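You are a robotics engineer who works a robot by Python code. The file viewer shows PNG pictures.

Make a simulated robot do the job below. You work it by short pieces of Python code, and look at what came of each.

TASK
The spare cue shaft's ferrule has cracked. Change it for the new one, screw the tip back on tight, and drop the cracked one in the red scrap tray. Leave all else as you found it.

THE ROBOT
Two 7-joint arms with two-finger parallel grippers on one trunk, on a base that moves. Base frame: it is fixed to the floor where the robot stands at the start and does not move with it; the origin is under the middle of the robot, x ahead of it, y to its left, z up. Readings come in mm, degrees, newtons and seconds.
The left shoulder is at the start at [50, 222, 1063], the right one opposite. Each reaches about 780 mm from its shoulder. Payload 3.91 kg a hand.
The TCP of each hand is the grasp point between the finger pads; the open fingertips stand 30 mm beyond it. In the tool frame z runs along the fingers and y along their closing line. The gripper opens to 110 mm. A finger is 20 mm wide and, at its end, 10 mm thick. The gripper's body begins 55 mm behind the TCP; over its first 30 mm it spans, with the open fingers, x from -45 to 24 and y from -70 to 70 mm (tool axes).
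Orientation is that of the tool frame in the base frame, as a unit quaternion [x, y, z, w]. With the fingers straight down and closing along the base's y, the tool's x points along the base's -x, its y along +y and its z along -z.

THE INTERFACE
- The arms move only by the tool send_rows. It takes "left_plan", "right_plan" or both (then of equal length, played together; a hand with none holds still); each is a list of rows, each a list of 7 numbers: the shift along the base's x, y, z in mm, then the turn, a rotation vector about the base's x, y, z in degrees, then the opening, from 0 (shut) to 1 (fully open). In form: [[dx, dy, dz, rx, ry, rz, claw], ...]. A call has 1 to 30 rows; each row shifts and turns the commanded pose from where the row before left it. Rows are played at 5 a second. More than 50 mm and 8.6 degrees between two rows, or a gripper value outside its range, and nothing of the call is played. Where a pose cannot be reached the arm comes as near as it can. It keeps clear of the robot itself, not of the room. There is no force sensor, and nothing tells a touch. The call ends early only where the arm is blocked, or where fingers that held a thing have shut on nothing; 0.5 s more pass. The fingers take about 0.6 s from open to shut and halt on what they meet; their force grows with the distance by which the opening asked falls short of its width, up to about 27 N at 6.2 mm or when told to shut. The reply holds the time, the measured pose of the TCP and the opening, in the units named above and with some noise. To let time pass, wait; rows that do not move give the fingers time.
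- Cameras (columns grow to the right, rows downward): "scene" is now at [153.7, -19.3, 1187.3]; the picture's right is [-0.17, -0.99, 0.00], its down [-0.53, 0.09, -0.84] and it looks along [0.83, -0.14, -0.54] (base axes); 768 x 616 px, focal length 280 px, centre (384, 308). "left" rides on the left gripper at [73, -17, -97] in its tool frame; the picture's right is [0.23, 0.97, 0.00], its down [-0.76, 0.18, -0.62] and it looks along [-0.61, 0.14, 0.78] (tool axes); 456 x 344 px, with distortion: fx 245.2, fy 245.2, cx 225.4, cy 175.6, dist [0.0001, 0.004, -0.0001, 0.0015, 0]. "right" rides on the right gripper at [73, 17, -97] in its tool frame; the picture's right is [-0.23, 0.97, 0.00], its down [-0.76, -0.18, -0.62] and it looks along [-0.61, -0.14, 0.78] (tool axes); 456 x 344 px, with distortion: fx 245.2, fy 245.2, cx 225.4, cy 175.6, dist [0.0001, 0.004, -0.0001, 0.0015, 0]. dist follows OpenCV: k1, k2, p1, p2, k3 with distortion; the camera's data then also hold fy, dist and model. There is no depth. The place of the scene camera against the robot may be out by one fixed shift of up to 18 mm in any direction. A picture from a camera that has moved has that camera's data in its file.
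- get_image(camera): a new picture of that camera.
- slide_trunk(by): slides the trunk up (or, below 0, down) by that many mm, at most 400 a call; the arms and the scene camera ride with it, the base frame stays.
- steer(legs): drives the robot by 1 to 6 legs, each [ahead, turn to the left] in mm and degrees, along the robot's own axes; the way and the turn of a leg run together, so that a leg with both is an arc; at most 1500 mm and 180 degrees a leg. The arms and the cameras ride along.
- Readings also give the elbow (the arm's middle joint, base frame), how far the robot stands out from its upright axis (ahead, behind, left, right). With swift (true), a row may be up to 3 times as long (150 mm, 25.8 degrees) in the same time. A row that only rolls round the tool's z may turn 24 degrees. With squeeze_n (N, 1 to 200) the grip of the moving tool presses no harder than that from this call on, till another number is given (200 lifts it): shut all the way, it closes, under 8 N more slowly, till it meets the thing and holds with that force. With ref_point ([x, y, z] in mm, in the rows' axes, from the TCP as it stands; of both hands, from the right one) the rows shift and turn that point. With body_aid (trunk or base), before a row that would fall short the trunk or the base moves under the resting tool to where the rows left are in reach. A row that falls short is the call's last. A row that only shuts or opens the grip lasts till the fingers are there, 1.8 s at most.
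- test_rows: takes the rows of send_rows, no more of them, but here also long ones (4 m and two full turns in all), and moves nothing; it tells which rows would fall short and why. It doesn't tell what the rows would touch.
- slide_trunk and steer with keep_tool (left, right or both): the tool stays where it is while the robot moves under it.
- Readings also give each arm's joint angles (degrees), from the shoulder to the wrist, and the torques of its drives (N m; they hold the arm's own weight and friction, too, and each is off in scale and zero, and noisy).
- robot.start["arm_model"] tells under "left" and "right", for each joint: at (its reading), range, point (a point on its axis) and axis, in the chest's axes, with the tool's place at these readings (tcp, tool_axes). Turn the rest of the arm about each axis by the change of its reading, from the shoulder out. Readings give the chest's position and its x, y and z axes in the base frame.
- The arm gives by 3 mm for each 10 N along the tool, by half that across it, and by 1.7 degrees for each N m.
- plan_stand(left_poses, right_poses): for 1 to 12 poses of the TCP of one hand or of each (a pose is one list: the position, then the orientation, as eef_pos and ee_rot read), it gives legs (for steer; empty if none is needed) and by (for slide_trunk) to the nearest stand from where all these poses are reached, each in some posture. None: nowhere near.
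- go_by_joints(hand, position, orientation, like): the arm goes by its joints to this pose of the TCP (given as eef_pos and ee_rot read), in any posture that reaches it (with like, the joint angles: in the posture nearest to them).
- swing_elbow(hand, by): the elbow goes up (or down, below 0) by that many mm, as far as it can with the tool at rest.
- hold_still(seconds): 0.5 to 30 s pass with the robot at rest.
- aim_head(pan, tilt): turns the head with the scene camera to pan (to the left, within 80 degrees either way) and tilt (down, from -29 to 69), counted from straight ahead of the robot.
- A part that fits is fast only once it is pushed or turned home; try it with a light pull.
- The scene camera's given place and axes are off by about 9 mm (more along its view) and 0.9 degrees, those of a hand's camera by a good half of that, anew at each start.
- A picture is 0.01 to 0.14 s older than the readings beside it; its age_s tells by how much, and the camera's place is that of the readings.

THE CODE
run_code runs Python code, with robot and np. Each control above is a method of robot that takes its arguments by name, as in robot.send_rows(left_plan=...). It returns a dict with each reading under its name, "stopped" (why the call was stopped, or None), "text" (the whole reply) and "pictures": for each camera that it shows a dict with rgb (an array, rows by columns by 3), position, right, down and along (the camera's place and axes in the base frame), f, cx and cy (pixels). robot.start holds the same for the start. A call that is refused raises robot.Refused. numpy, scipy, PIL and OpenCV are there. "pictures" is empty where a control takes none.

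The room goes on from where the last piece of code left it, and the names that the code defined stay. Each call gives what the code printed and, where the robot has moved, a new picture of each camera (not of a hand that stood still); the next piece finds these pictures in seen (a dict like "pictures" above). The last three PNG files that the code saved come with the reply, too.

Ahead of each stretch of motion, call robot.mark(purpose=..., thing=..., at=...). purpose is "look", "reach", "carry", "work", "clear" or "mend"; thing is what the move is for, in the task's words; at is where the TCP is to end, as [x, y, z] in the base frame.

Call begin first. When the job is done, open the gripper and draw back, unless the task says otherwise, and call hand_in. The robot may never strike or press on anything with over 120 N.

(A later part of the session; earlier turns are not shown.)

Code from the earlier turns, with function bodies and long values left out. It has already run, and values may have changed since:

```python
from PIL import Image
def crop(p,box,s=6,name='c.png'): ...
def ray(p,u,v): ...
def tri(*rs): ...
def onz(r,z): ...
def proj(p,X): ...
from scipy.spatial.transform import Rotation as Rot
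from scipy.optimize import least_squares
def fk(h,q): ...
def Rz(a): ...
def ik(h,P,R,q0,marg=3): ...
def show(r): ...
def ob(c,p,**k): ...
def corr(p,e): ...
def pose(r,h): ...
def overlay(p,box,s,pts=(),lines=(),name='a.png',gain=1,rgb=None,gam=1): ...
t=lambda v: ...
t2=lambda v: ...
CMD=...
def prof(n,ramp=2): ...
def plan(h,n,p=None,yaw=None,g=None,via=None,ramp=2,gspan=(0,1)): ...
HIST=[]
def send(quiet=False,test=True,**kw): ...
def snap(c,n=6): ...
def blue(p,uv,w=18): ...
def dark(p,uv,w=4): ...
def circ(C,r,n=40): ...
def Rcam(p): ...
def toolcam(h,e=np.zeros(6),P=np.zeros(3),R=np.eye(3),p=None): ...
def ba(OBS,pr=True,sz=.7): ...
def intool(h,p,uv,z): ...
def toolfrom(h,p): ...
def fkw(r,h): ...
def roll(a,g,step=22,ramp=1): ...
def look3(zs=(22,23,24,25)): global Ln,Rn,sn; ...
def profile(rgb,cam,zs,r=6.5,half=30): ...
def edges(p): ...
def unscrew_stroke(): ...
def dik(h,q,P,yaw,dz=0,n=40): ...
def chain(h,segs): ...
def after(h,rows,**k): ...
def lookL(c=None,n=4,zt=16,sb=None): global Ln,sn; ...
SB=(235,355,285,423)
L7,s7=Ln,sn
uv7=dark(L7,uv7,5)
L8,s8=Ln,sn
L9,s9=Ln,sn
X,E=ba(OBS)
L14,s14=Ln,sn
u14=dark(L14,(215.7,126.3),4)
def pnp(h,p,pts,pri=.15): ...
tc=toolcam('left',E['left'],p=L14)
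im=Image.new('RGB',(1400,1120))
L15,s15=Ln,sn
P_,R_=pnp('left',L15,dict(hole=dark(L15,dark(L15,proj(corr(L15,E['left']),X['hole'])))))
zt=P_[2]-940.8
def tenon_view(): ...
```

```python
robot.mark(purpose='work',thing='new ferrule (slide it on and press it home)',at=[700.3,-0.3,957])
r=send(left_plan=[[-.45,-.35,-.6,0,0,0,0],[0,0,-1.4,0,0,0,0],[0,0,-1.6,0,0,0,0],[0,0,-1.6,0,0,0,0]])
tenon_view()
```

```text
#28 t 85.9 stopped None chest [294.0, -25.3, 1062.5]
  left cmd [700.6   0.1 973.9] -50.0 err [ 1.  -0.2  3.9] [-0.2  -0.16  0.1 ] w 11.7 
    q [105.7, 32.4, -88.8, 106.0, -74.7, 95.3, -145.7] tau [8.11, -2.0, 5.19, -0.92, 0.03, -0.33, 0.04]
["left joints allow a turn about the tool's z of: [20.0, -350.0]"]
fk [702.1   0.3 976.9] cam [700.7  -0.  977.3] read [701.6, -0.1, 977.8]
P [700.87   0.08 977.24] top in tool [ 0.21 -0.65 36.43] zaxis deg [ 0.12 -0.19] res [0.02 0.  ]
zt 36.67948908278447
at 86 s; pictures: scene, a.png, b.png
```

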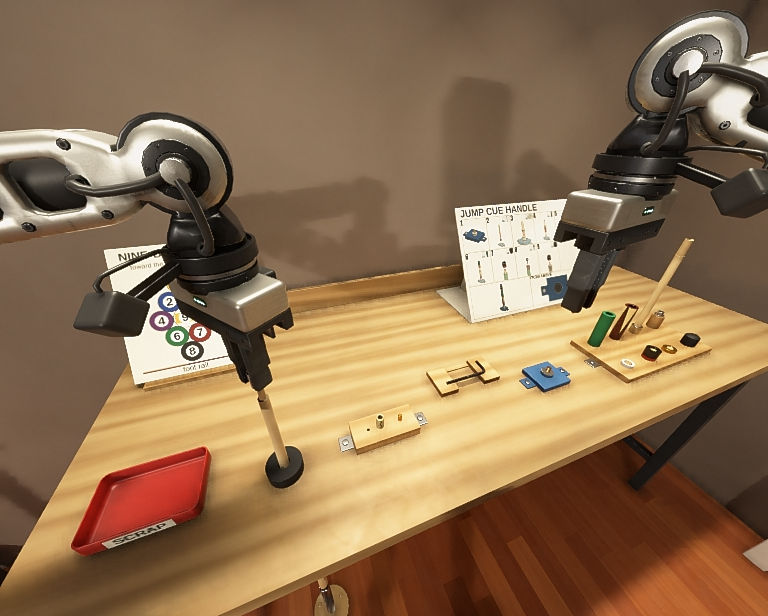

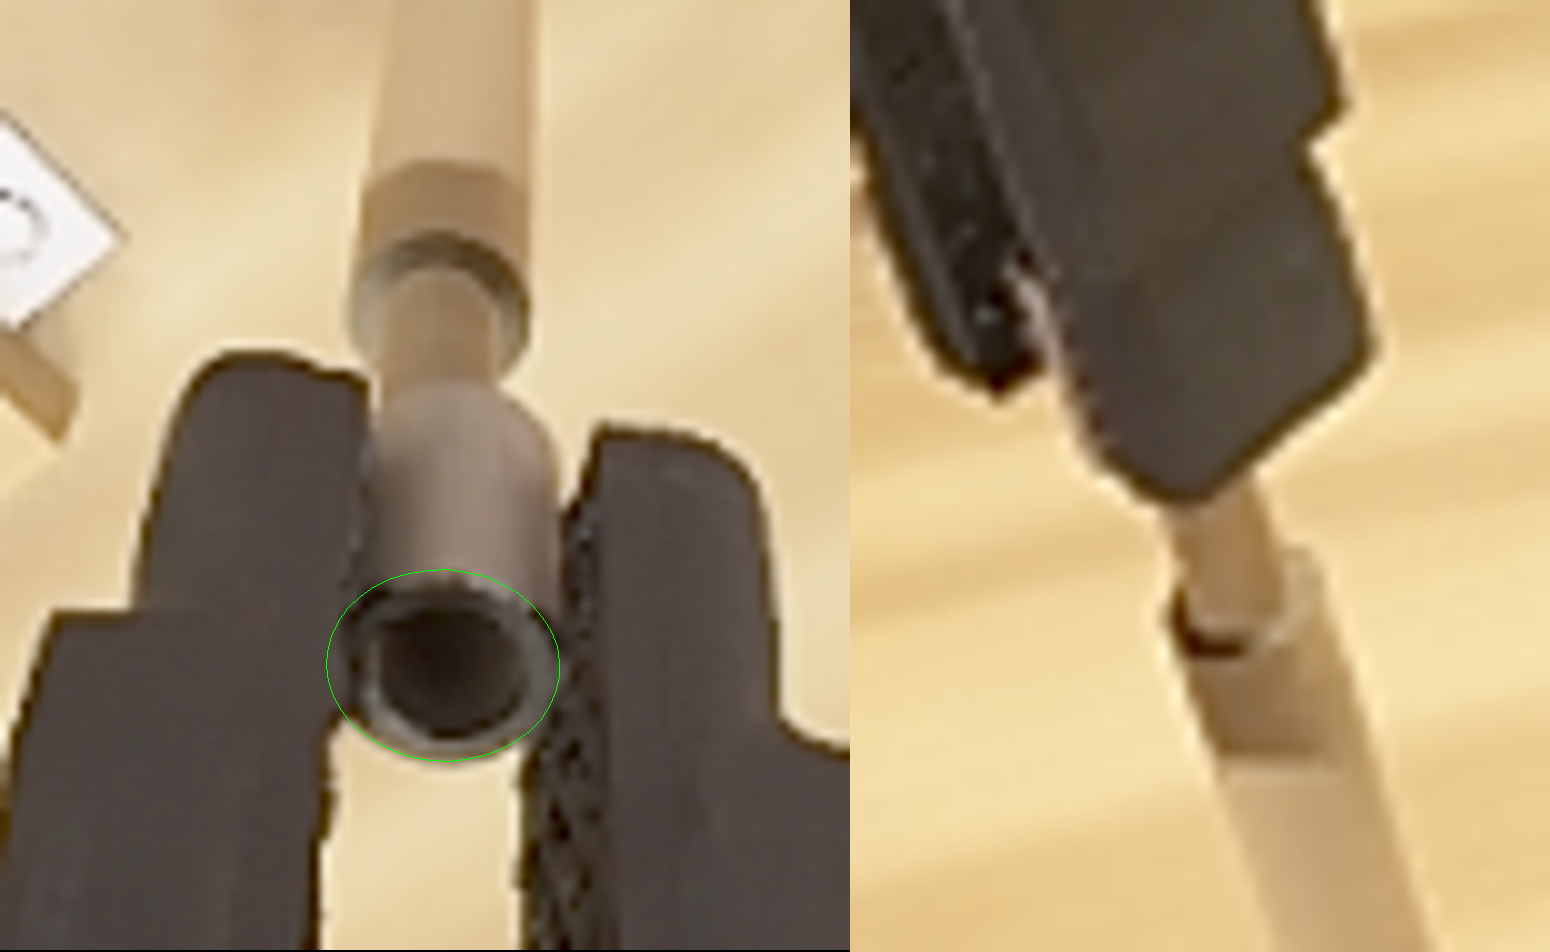

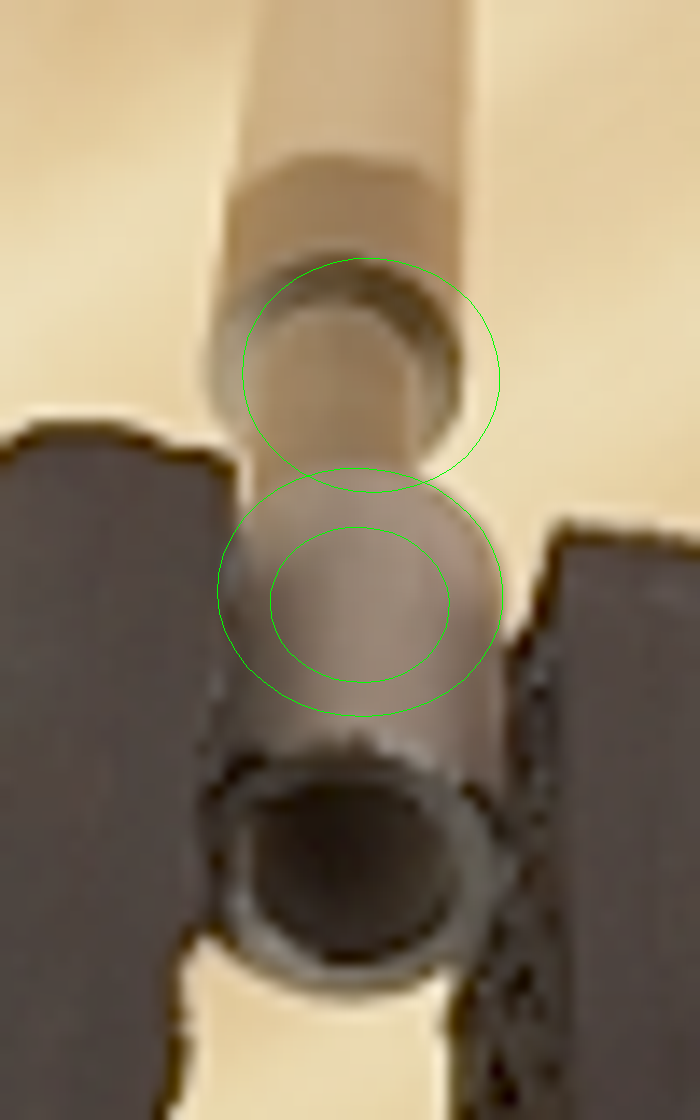

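```python
robot.mark(purpose='mend',thing='new ferrule (centre it on the tenon)',at=[700.3,-0.3,977])
r=send(left_plan=[[-.2,-.2,2.6,0,0,0,0],[-.55,-.45,.2,0,0,0,0],[-.55,-.45,0,0,0,0,0]])
tenon_view()
```

```text
#29 t 86.8 stopped None chest [294.6, -25.4, 1062.3]
  left cmd [699.4  -1.  976.7] -50.0 err [ 0.  -0.3 -1.5] [-0.05 -0.1   0.1 ] w 11.7 
    q [105.6, 32.0, -88.8, 106.2, -74.8, 95.2, -145.2] tau [12.09, -1.59, 7.47, -1.04, 0.64, -0.08, 0.08]
["left joints allow a turn about the tool's z of: [30.0, -350.0]"]
fk [700.7  -2.1 975.3] cam [699.1  -0.3 975.6] read [699.4, -1.3, 975.2]
P [699.3   -0.95 976.03] top in tool [-0.05  1.16 35.22] zaxis deg [ 0.14 -0.09] res [-0.05  0.09]
zt 34.87565935631687
at 87 s; pictures: scene, a.png, b.png
```

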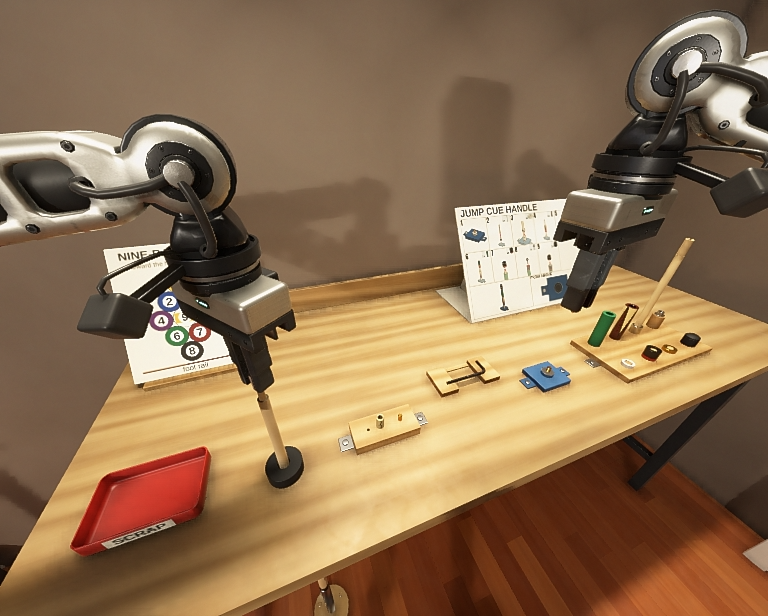

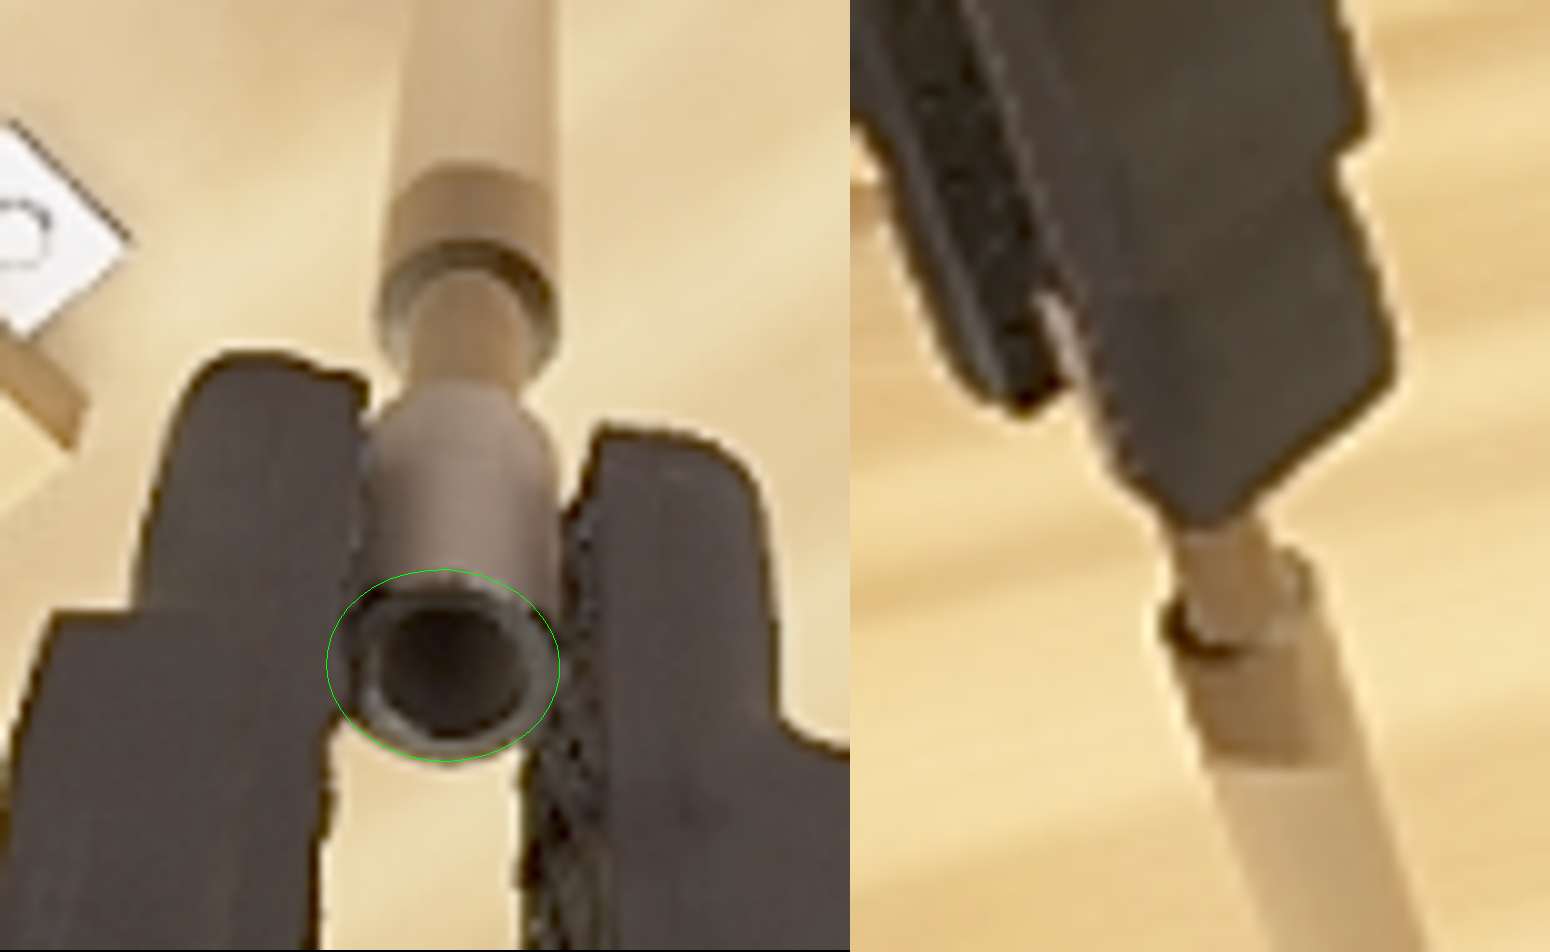

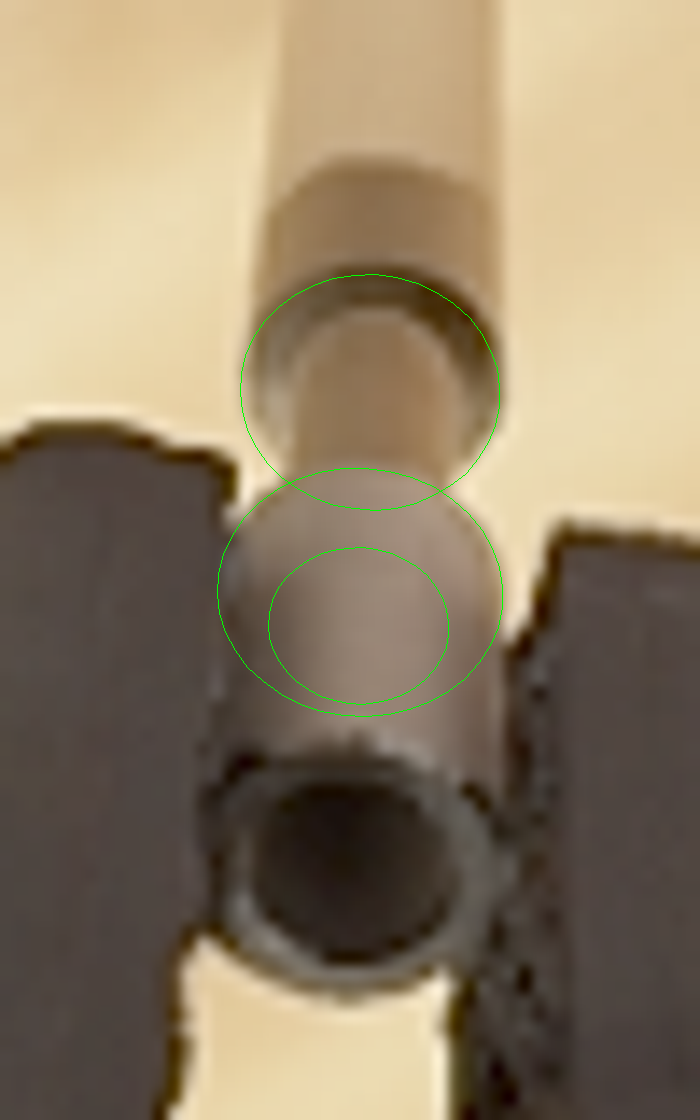

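```python
robot.mark(purpose='work',thing='new ferrule (slide it on and press it home)',at=[700.3,-0.3,956])
r=send(left_plan=[[.3,.2,-1.7,0,0,0,0],[.3,.2,-2.5,0,0,0,0],[.1,.1,-2.5,0,0,0,0]])
if r['left_eef_pos'][2]-CMD['left']['p'][2]<3.5:
    r=send(left_plan=[[0,0,d,0,0,0,0] for d in (-2.5,-3.5,-3.5,-3,-2,-1.5,-1)])
tenon_view()
```

```text
#30 t 87.8 stopped None chest [294.5, -25.4, 1062.4]
  left cmd [700.1  -0.5 970. ] -50.0 err [-0.4 -0.6 -1.6] [-0.05 -0.1  -0.05] w 11.7 
    q [104.9, 32.1, -89.2, 106.5, -75.5, 94.6, -145.2] tau [11.17, -1.68, 7.35, -1.65, 0.23, -0.14, 0.05]
["left joints allow a turn about the tool's z of: [30.0, -350.0]"]
#31 t 89.4 stopped None chest [294.2, -25.5, 1062.4]
  left cmd [700.1  -0.5 953. ] -50.0 err [-0.7  0.1  3.4] [-0.2  -0.16 -0.05] w 11.7 
    q [104.4, 32.5, -91.1, 107.4, -76.5, 92.5, -145.2] tau [8.74, -1.24, 5.24, -0.97, 0.0, -0.13, 0.06]
["left joints allow a turn about the tool's z of: [30.0, -340.0]"]
fk [700.8  -1.5 955.5] cam [699.6  -0.6 956.9] read [699.4, -0.4, 956.4]
P [699.56  -0.51 956.82] top in tool [-0.28  0.7  16.02] zaxis deg [ 0.1  -0.07] res [ 0.   -0.01]
zt 15.606710890235036
at 89 s; pictures: scene, left, a.png, b.png
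```

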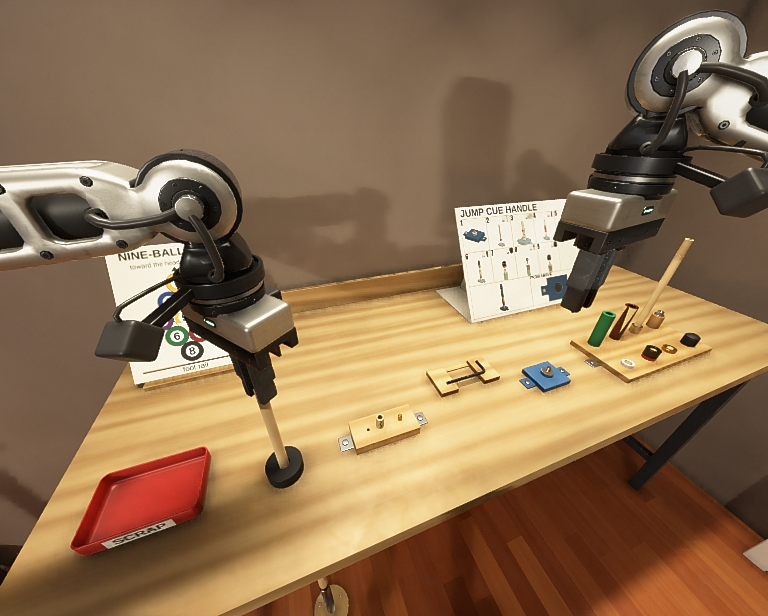

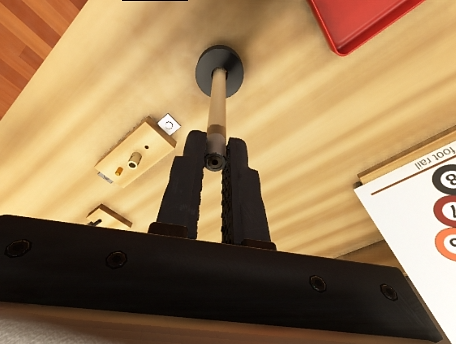

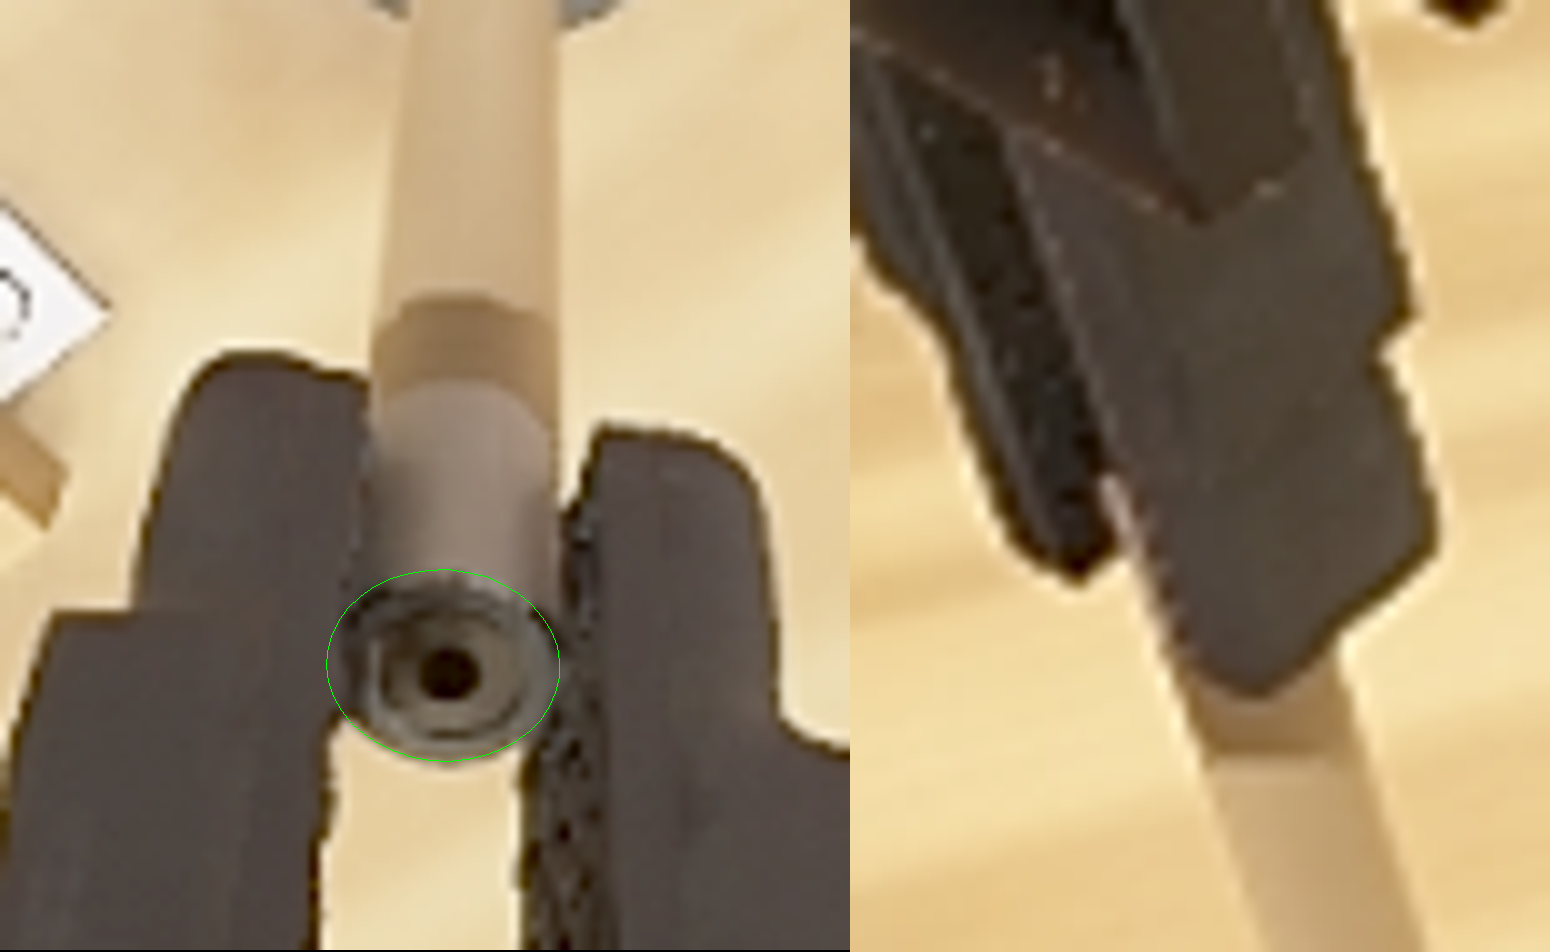

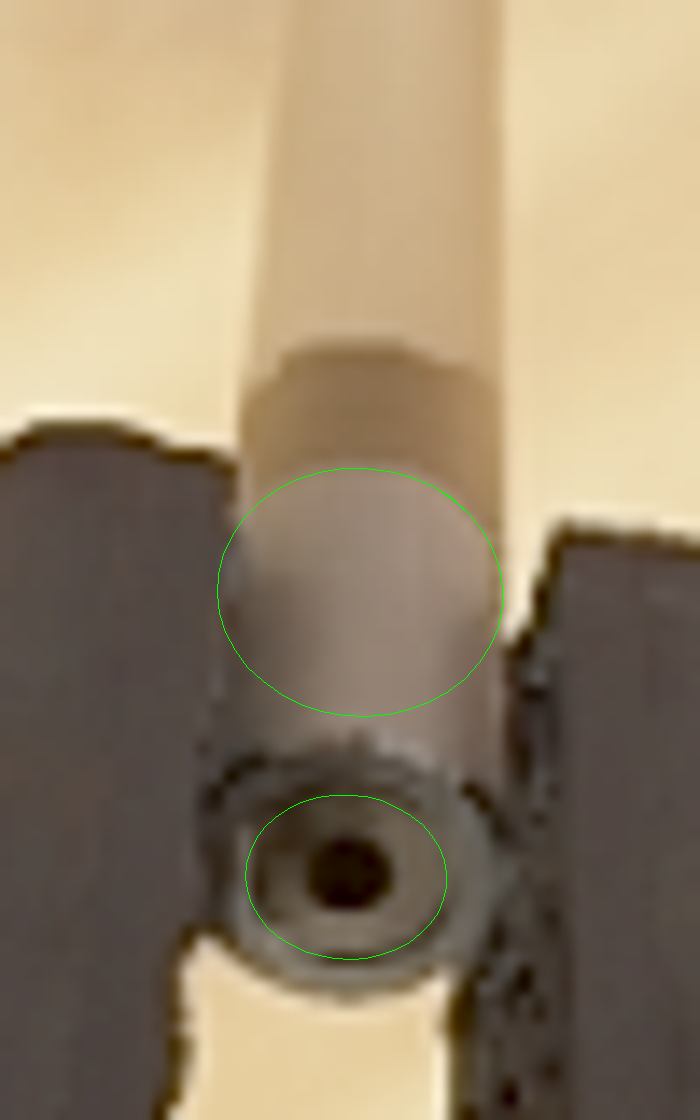

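```python
L16=Ln;u16=dark(L16,(214.9,162.4),5)
r=send(left_plan=[[0,0,-1.5,0,0,0,0],[0,0,-1,0,0,0,0]])
p=snap('left',3);print(u16,dark(p,(214.9,162.4),5))
r=send(left_plan=[[0,0,3.5,0,0,0,0],[0,0,3,0,0,0,0],[0,0,1.3,0,0,0,0]])
tenon_view();print(dark(Ln,(214.9,162.4),5))
```

```text
#32 t 90.0 stopped None chest [294.0, -25.5, 1062.4]
  left cmd [700.1  -0.5 950.5] -50.0 err [-1.1  0.1  5.9] [-0.25 -0.26  0.05] w 11.7 
    q [104.3, 32.5, -91.1, 107.6, -76.6, 92.5, -145.1] tau [7.89, -0.76, 4.77, 0.22, 0.35, -0.18, 0.03]
["left joints allow a turn about the tool's z of: [30.0, -340.0]"]
(np.float64(214.38416666666666), np.float64(161.98)) (np.float64(214.36079545454547), np.float64(161.96275252525254))
#33 t 90.9 stopped None chest [294.5, -25.5, 1062.2]
  left cmd [700.1  -0.5 958.3] -50.0 err [-0.6  0.2 -1.1] [-0.26 -0.01 -0.05] w 11.7 
    q [104.5, 32.5, -90.8, 107.4, -76.3, 92.8, -145.2] tau [12.1, -0.67, 7.82, -1.7, 0.34, 0.22, 0.03]
["left joints allow a turn about the tool's z of: [30.0, -340.0]"]
fk [700.5  -1.5 957.3] cam [699.2   0.5 958.2] read [699.5, -0.3, 957.2]
P [699.27  -0.02 958.5 ] top in tool [-0.85  0.63 17.7 ] zaxis deg [ 0.03 -0.12] res [-0.05  0.06]
zt 17.034658169743693
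(np.float64(214.90201207243462), np.float64(160.70281690140845))
at 91 s; pictures: scene, a.png, b.png
```

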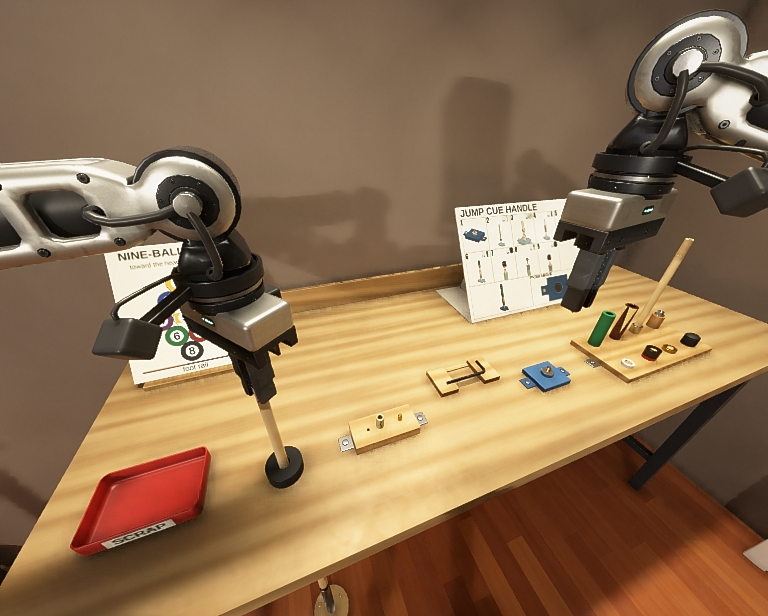

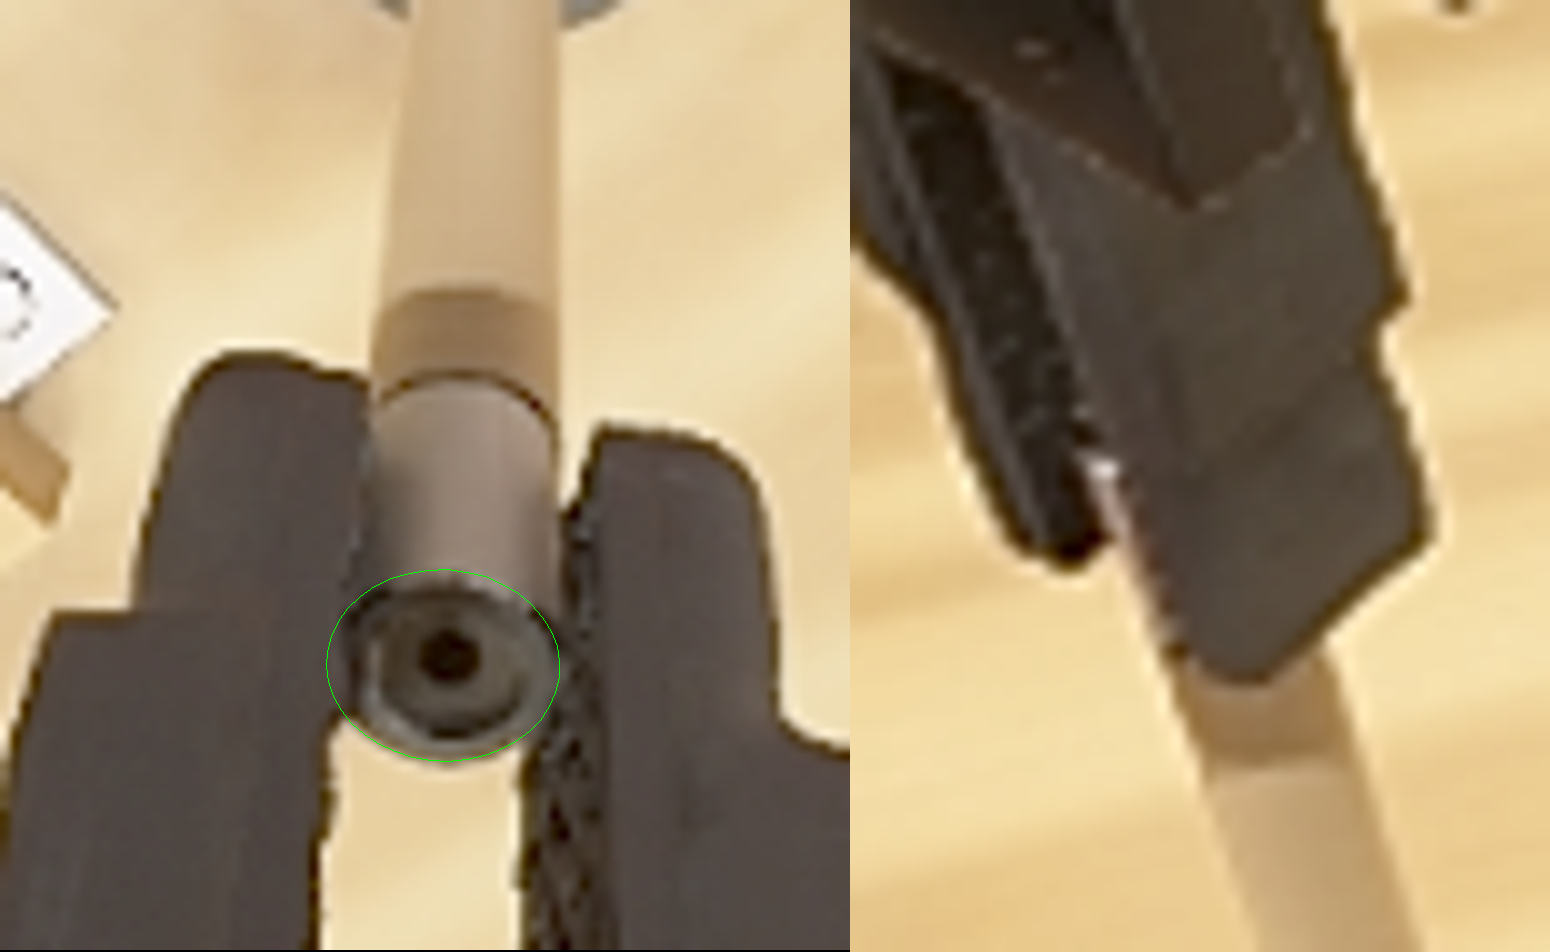

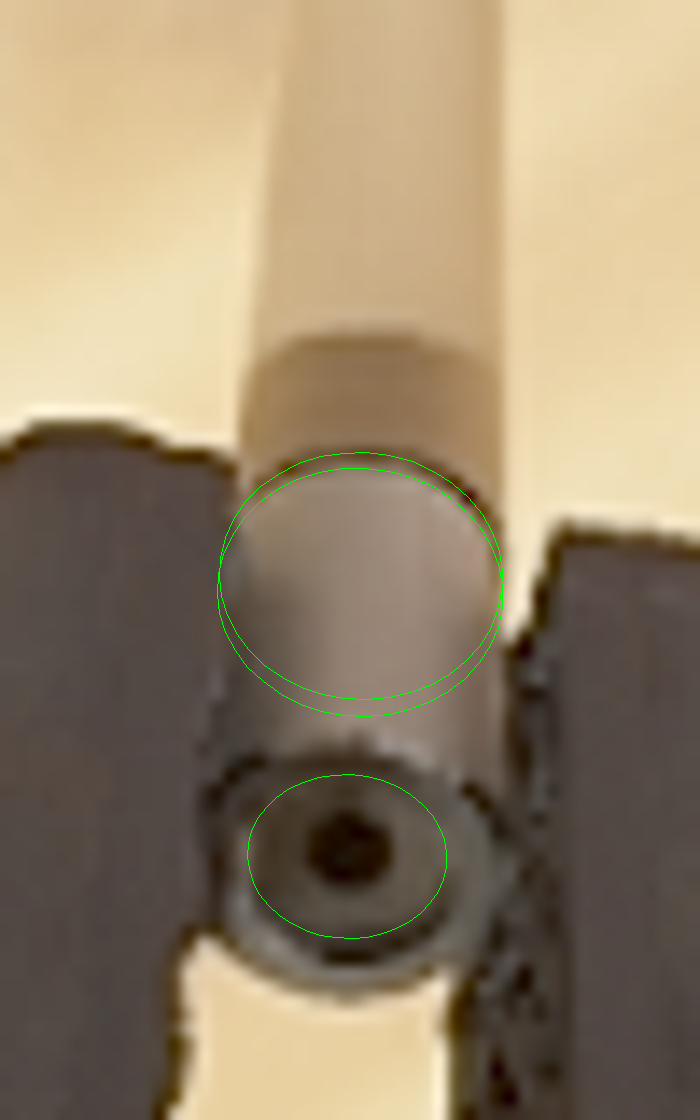

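```python
robot.mark(purpose='work',thing='new ferrule (lift it clear and press it home again)',at=[700.3,-0.3,956])
r=send(left_plan=[[0,0,d,0,0,0,0] for d in (3,7,8,7,3,-2.5,-3.3)])
tenon_view()
```

```text
#34 t 92.5 stopped None chest [294.5, -25.5, 1062.2]
  left cmd [700.1  -0.5 980.5] -50.0 err [-0.4 -0.5 -0.2] [-0.15 -0.06 -0.05] w 11.7 
    q [106.4, 32.0, -88.9, 105.8, -74.0, 95.3, -145.6] tau [11.68, 0.0, 7.71, -1.57, 0.07, -0.04, -0.02]
["left joints allow a turn about the tool's z of: [30.0, -350.0]"]
fk [700.9  -2.1 980.1] cam [700.3  -0.1 980.1] read [699.7, -1.0, 980.3]
P [699.97  -0.59 980.27] top in tool [ 0.09  0.6  39.47] zaxis deg [-0.09 -0.23] res [-0.07  0.02]
zt 39.5911196353062
at 93 s; pictures: scene, left, a.png, b.png
```

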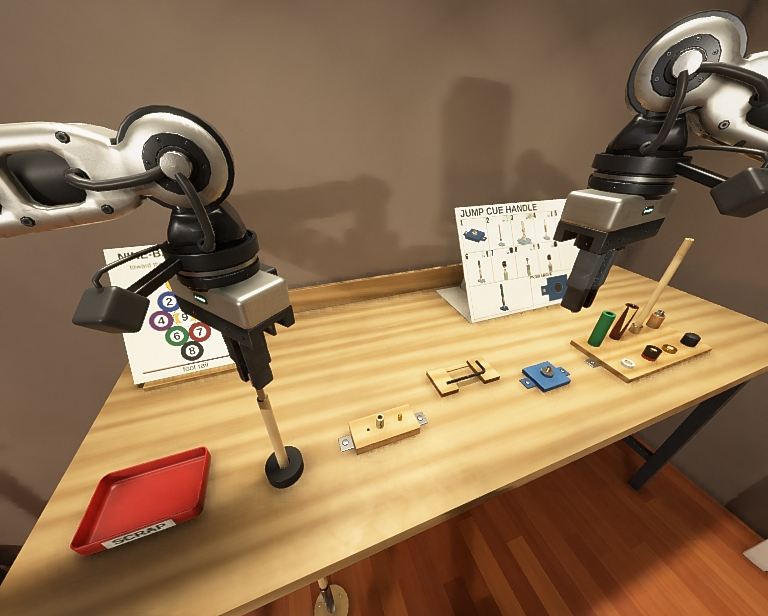

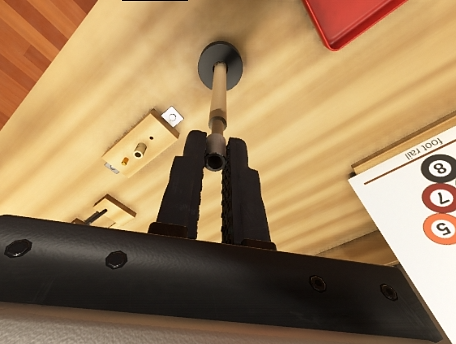

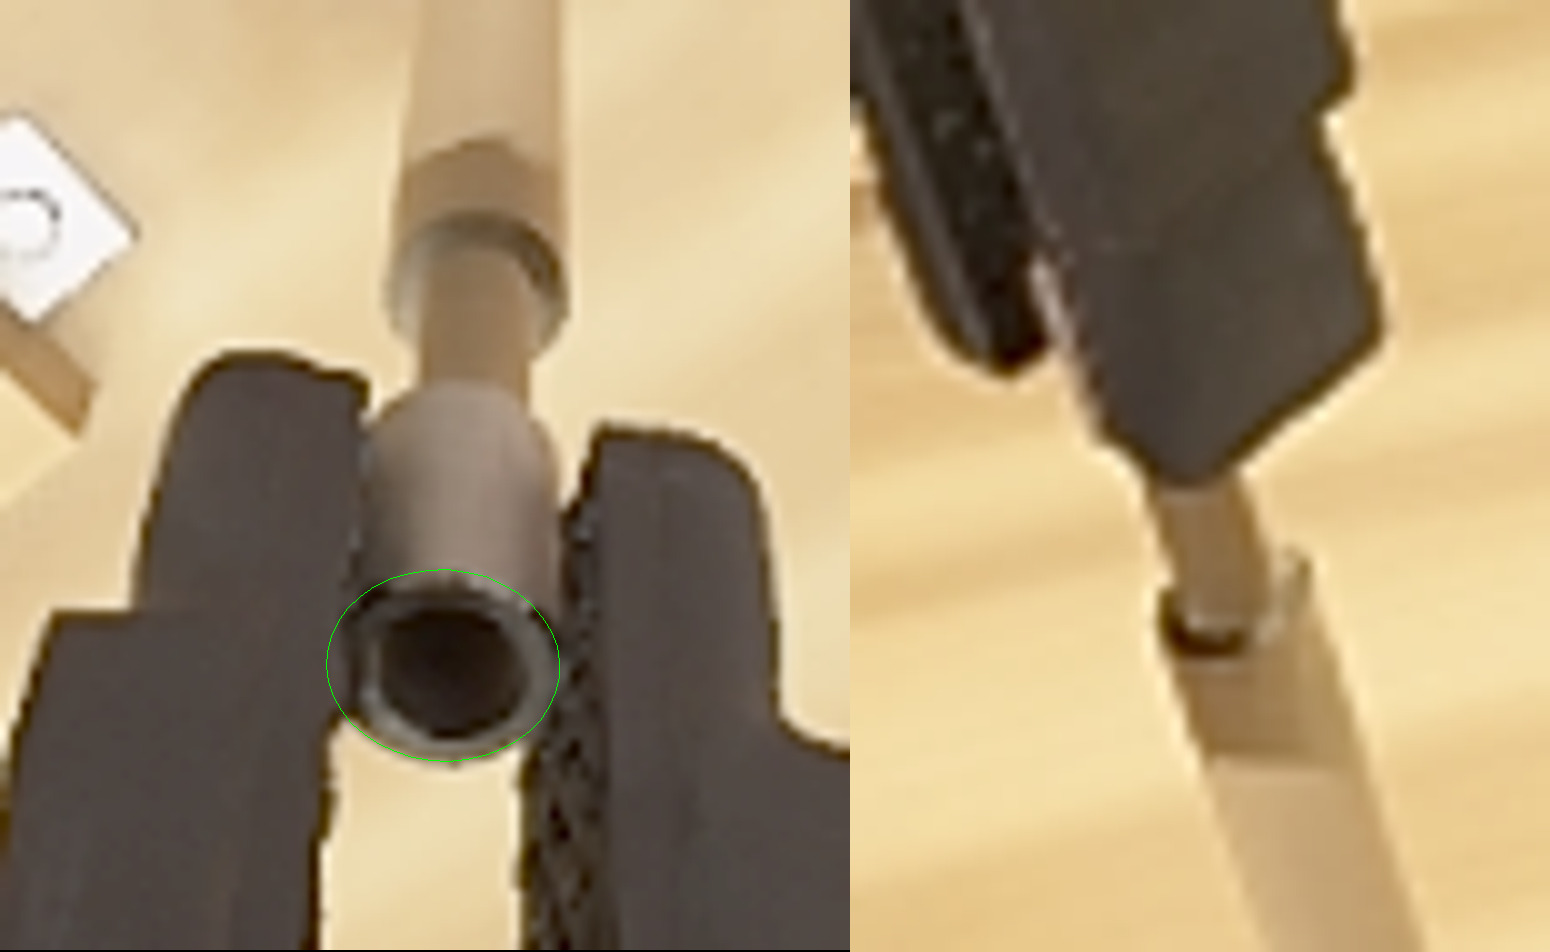

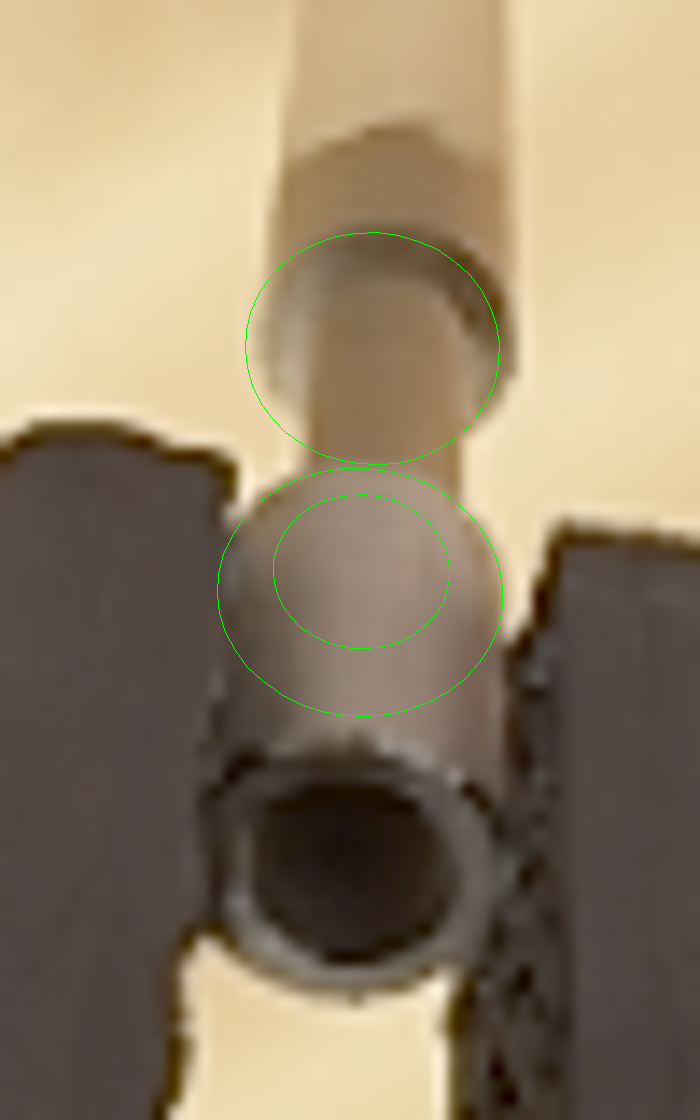

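```python
r=send(left_plan=[[.3,.35,-1.5,0,0,0,0],[0,0,-2.5,0,0,0,0],[0,0,-3,0,0,0,0]])
zz=np.mean([r['left_eef_pos'][2],fkw(r,'left')[2]+.5])
if zz<975.6:
    r=send(left_plan=[[0,0,d,0,0,0,0] for d in (-3,-4,-4,-4,-3.5,-3,-2,-2)])
tenon_view();print(dark(Ln,(214.9,162.4),5))
```

```text
#35 t 93.6 stopped None chest [294.5, -25.5, 1062.2]
  left cmd [700.4  -0.1 973.5] -50.0 err [-0.6 -1.7 -0.1] [-0.15 -0.06 -0.05] w 11.7 
    q [105.7, 32.1, -89.3, 106.2, -74.7, 94.8, -145.4] tau [11.5, 0.31, 7.51, -1.42, 0.13, -0.01, 0.06]
["left joints allow a turn about the tool's z of: [30.0, -350.0]"]
#36 t 95.4 stopped None chest [292.5, -25.8, 1063.2]
  left cmd [700.4  -0.1 948. ] -50.0 err [ 0.9 -0.9  7.2] [-0.1  -0.21  0.05] w 11.7 
    q [103.6, 32.5, -90.3, 107.3, -77.1, 93.0, -145.1] tau [5.18, -1.49, 2.72, -0.81, -0.15, -0.32, 0.05]
["left joints allow a turn about the tool's z of: [20.0, -340.0]"]
fk [700.1  -2.  956. ] cam [701.5  -0.4 954.8] read [701.3, -1.0, 955.2]
P [700.97  -0.84 955.02] top in tool [ 0.92 -0.12 14.21] zaxis deg [ 0.11 -0.29] res [-0.09  0.  ]
zt 14.77264952381313
(np.float64(214.1901516442324), np.float64(162.34205145680696))
at 95 s; pictures: scene, left, a.png, b.png
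```

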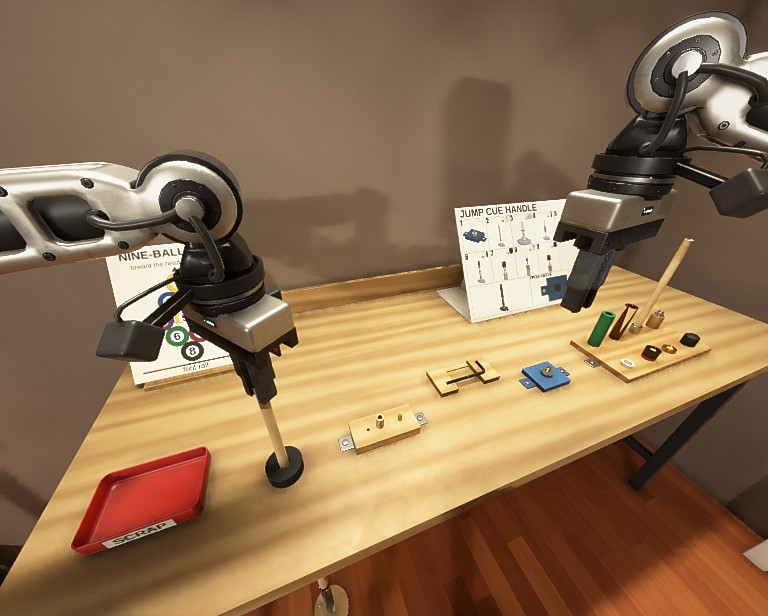

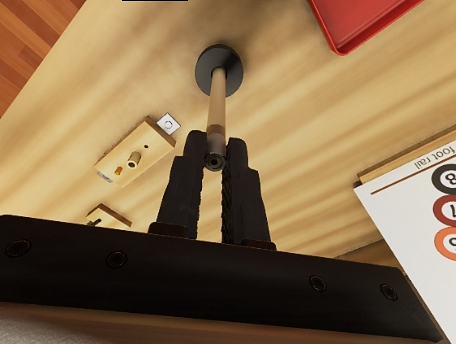

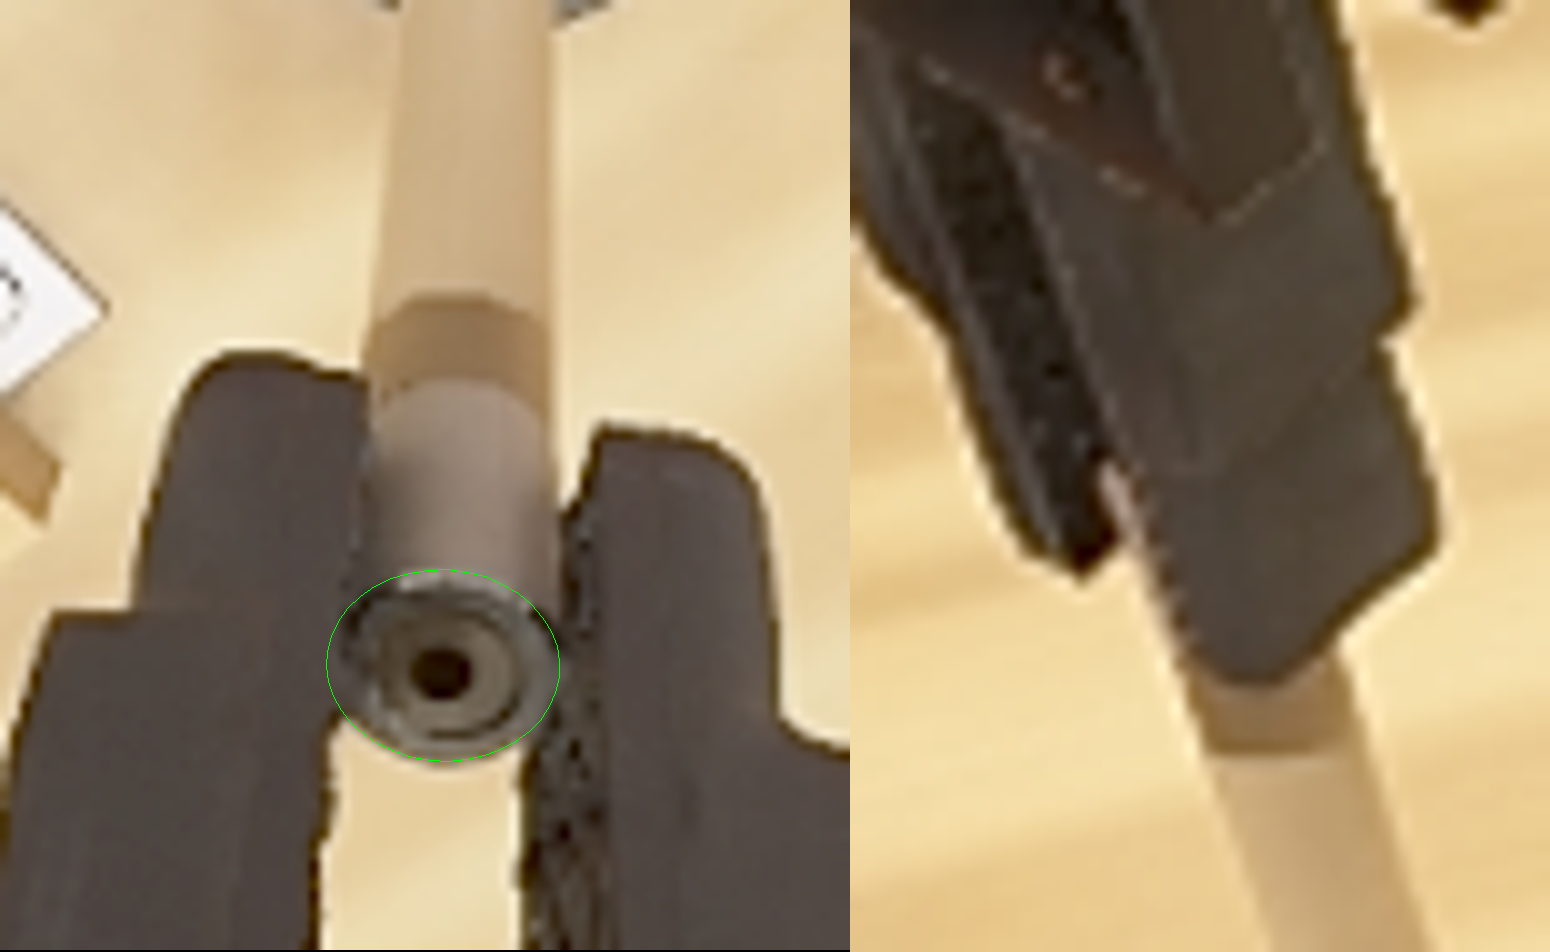

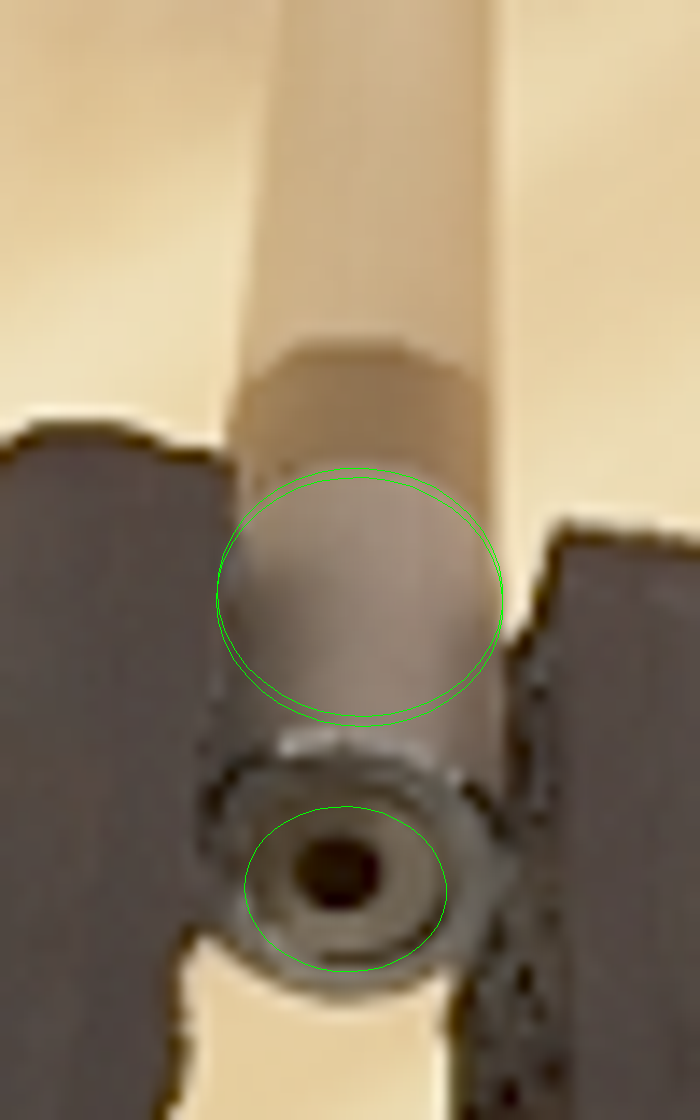

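```python
robot.mark(purpose='clear',thing='new ferrule',at=[700,0,985])
r=send(left_plan=[[0,0,3.5,0,0,0,0],[0,0,2.5,0,0,0,0],[0,0,0,0,0,0,.25]])
lookL(sb=SB);L17=Ln;Image.open('a.png').save('b.png')
robot.mark(purpose='reach',thing='cracked ferrule',at=[714.6,-152.4,815])
lp=[[0,0,d,0,0,0,.25] for d in (5,11,13)]
lp=after('left',lp,n=14,p=[714.8,-152.5,814.4],via=[[701,-1,1020],[714.8,-153,1015],[714.8,-158,950],[714.8,-152.5,850]],ramp=2)
print(np.cumsum(np.array(lp)[:,:3],0).round()+CMD['left']['p'].round())
r=send(left_plan=lp);print(r['left_elbow'])
lookL()
overlay(corr(sn,E['scene']),(240,368,280,412),20,name='c.png',gam=.8);s18=sn
```

```text
#37 t 96.3 stopped None chest [294.2, -24.9, 1062.5]
  left cmd [700.4  -0.1 954. ] -50.0 err [-0.9  0.4 -0.1] [-0.1  -0.21  0.05] w 27.7 
    q [103.6, 32.7, -90.3, 107.8, -77.2, 93.0, -144.9] tau [11.31, -0.98, 7.61, -1.94, 0.09, 0.02, 0.02]
["left joints allow a turn about the tool's z of: [20.0, -340.0]"]
fk [700.2  -0.2 954.4] cam [698.8   1.9 954.3] read [699.5, 0.3, 953.9]
[[ 700.    0.  959.]
 [ 700.    0.  970.]
 [ 700.    0.  983.]
 [ 700.   -1.  988.]
 [ 701.   -9.  995.]
 [ 703.  -31. 1002.]
 [ 706.  -57. 1001.]
 [ 708.  -84.  994.]
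 [ 710. -107.  981.]
 [ 712. -126.  962.]
 [ 713. -139.  939.]
 [ 714. -147.  913.]
 [ 714. -152.  885.]
 [ 714. -153.  858.]
 [ 714. -153.  833.]
 [ 714. -152.  820.]
 [ 714. -152.  814.]]
#38 t 100.0 stopped None chest [294.3, -24.9, 1062.4]
  left cmd [ 714.8 -152.5  814.4] -50.0 err [ 0.5 -0.6  1.9] [ 0.    0.   -0.05] w 27.7 
    q [90.0, 2.2, -101.0, 78.4, -87.8, 79.2, -144.3] tau [13.87, -0.73, 7.63, -0.53, 0.02, -0.06, -0.01]
["left joints allow a turn about the tool's z of: [20.0, -320.0]"]
[672.3, 127.9, 1057.6]
fk [ 714.9 -153.2  815.5] cam [ 713.3 -152.4  816. ] read [715.3, -153.1, 816.3]
at 100 s; pictures: scene, left, b.png, a.png, c.png
```

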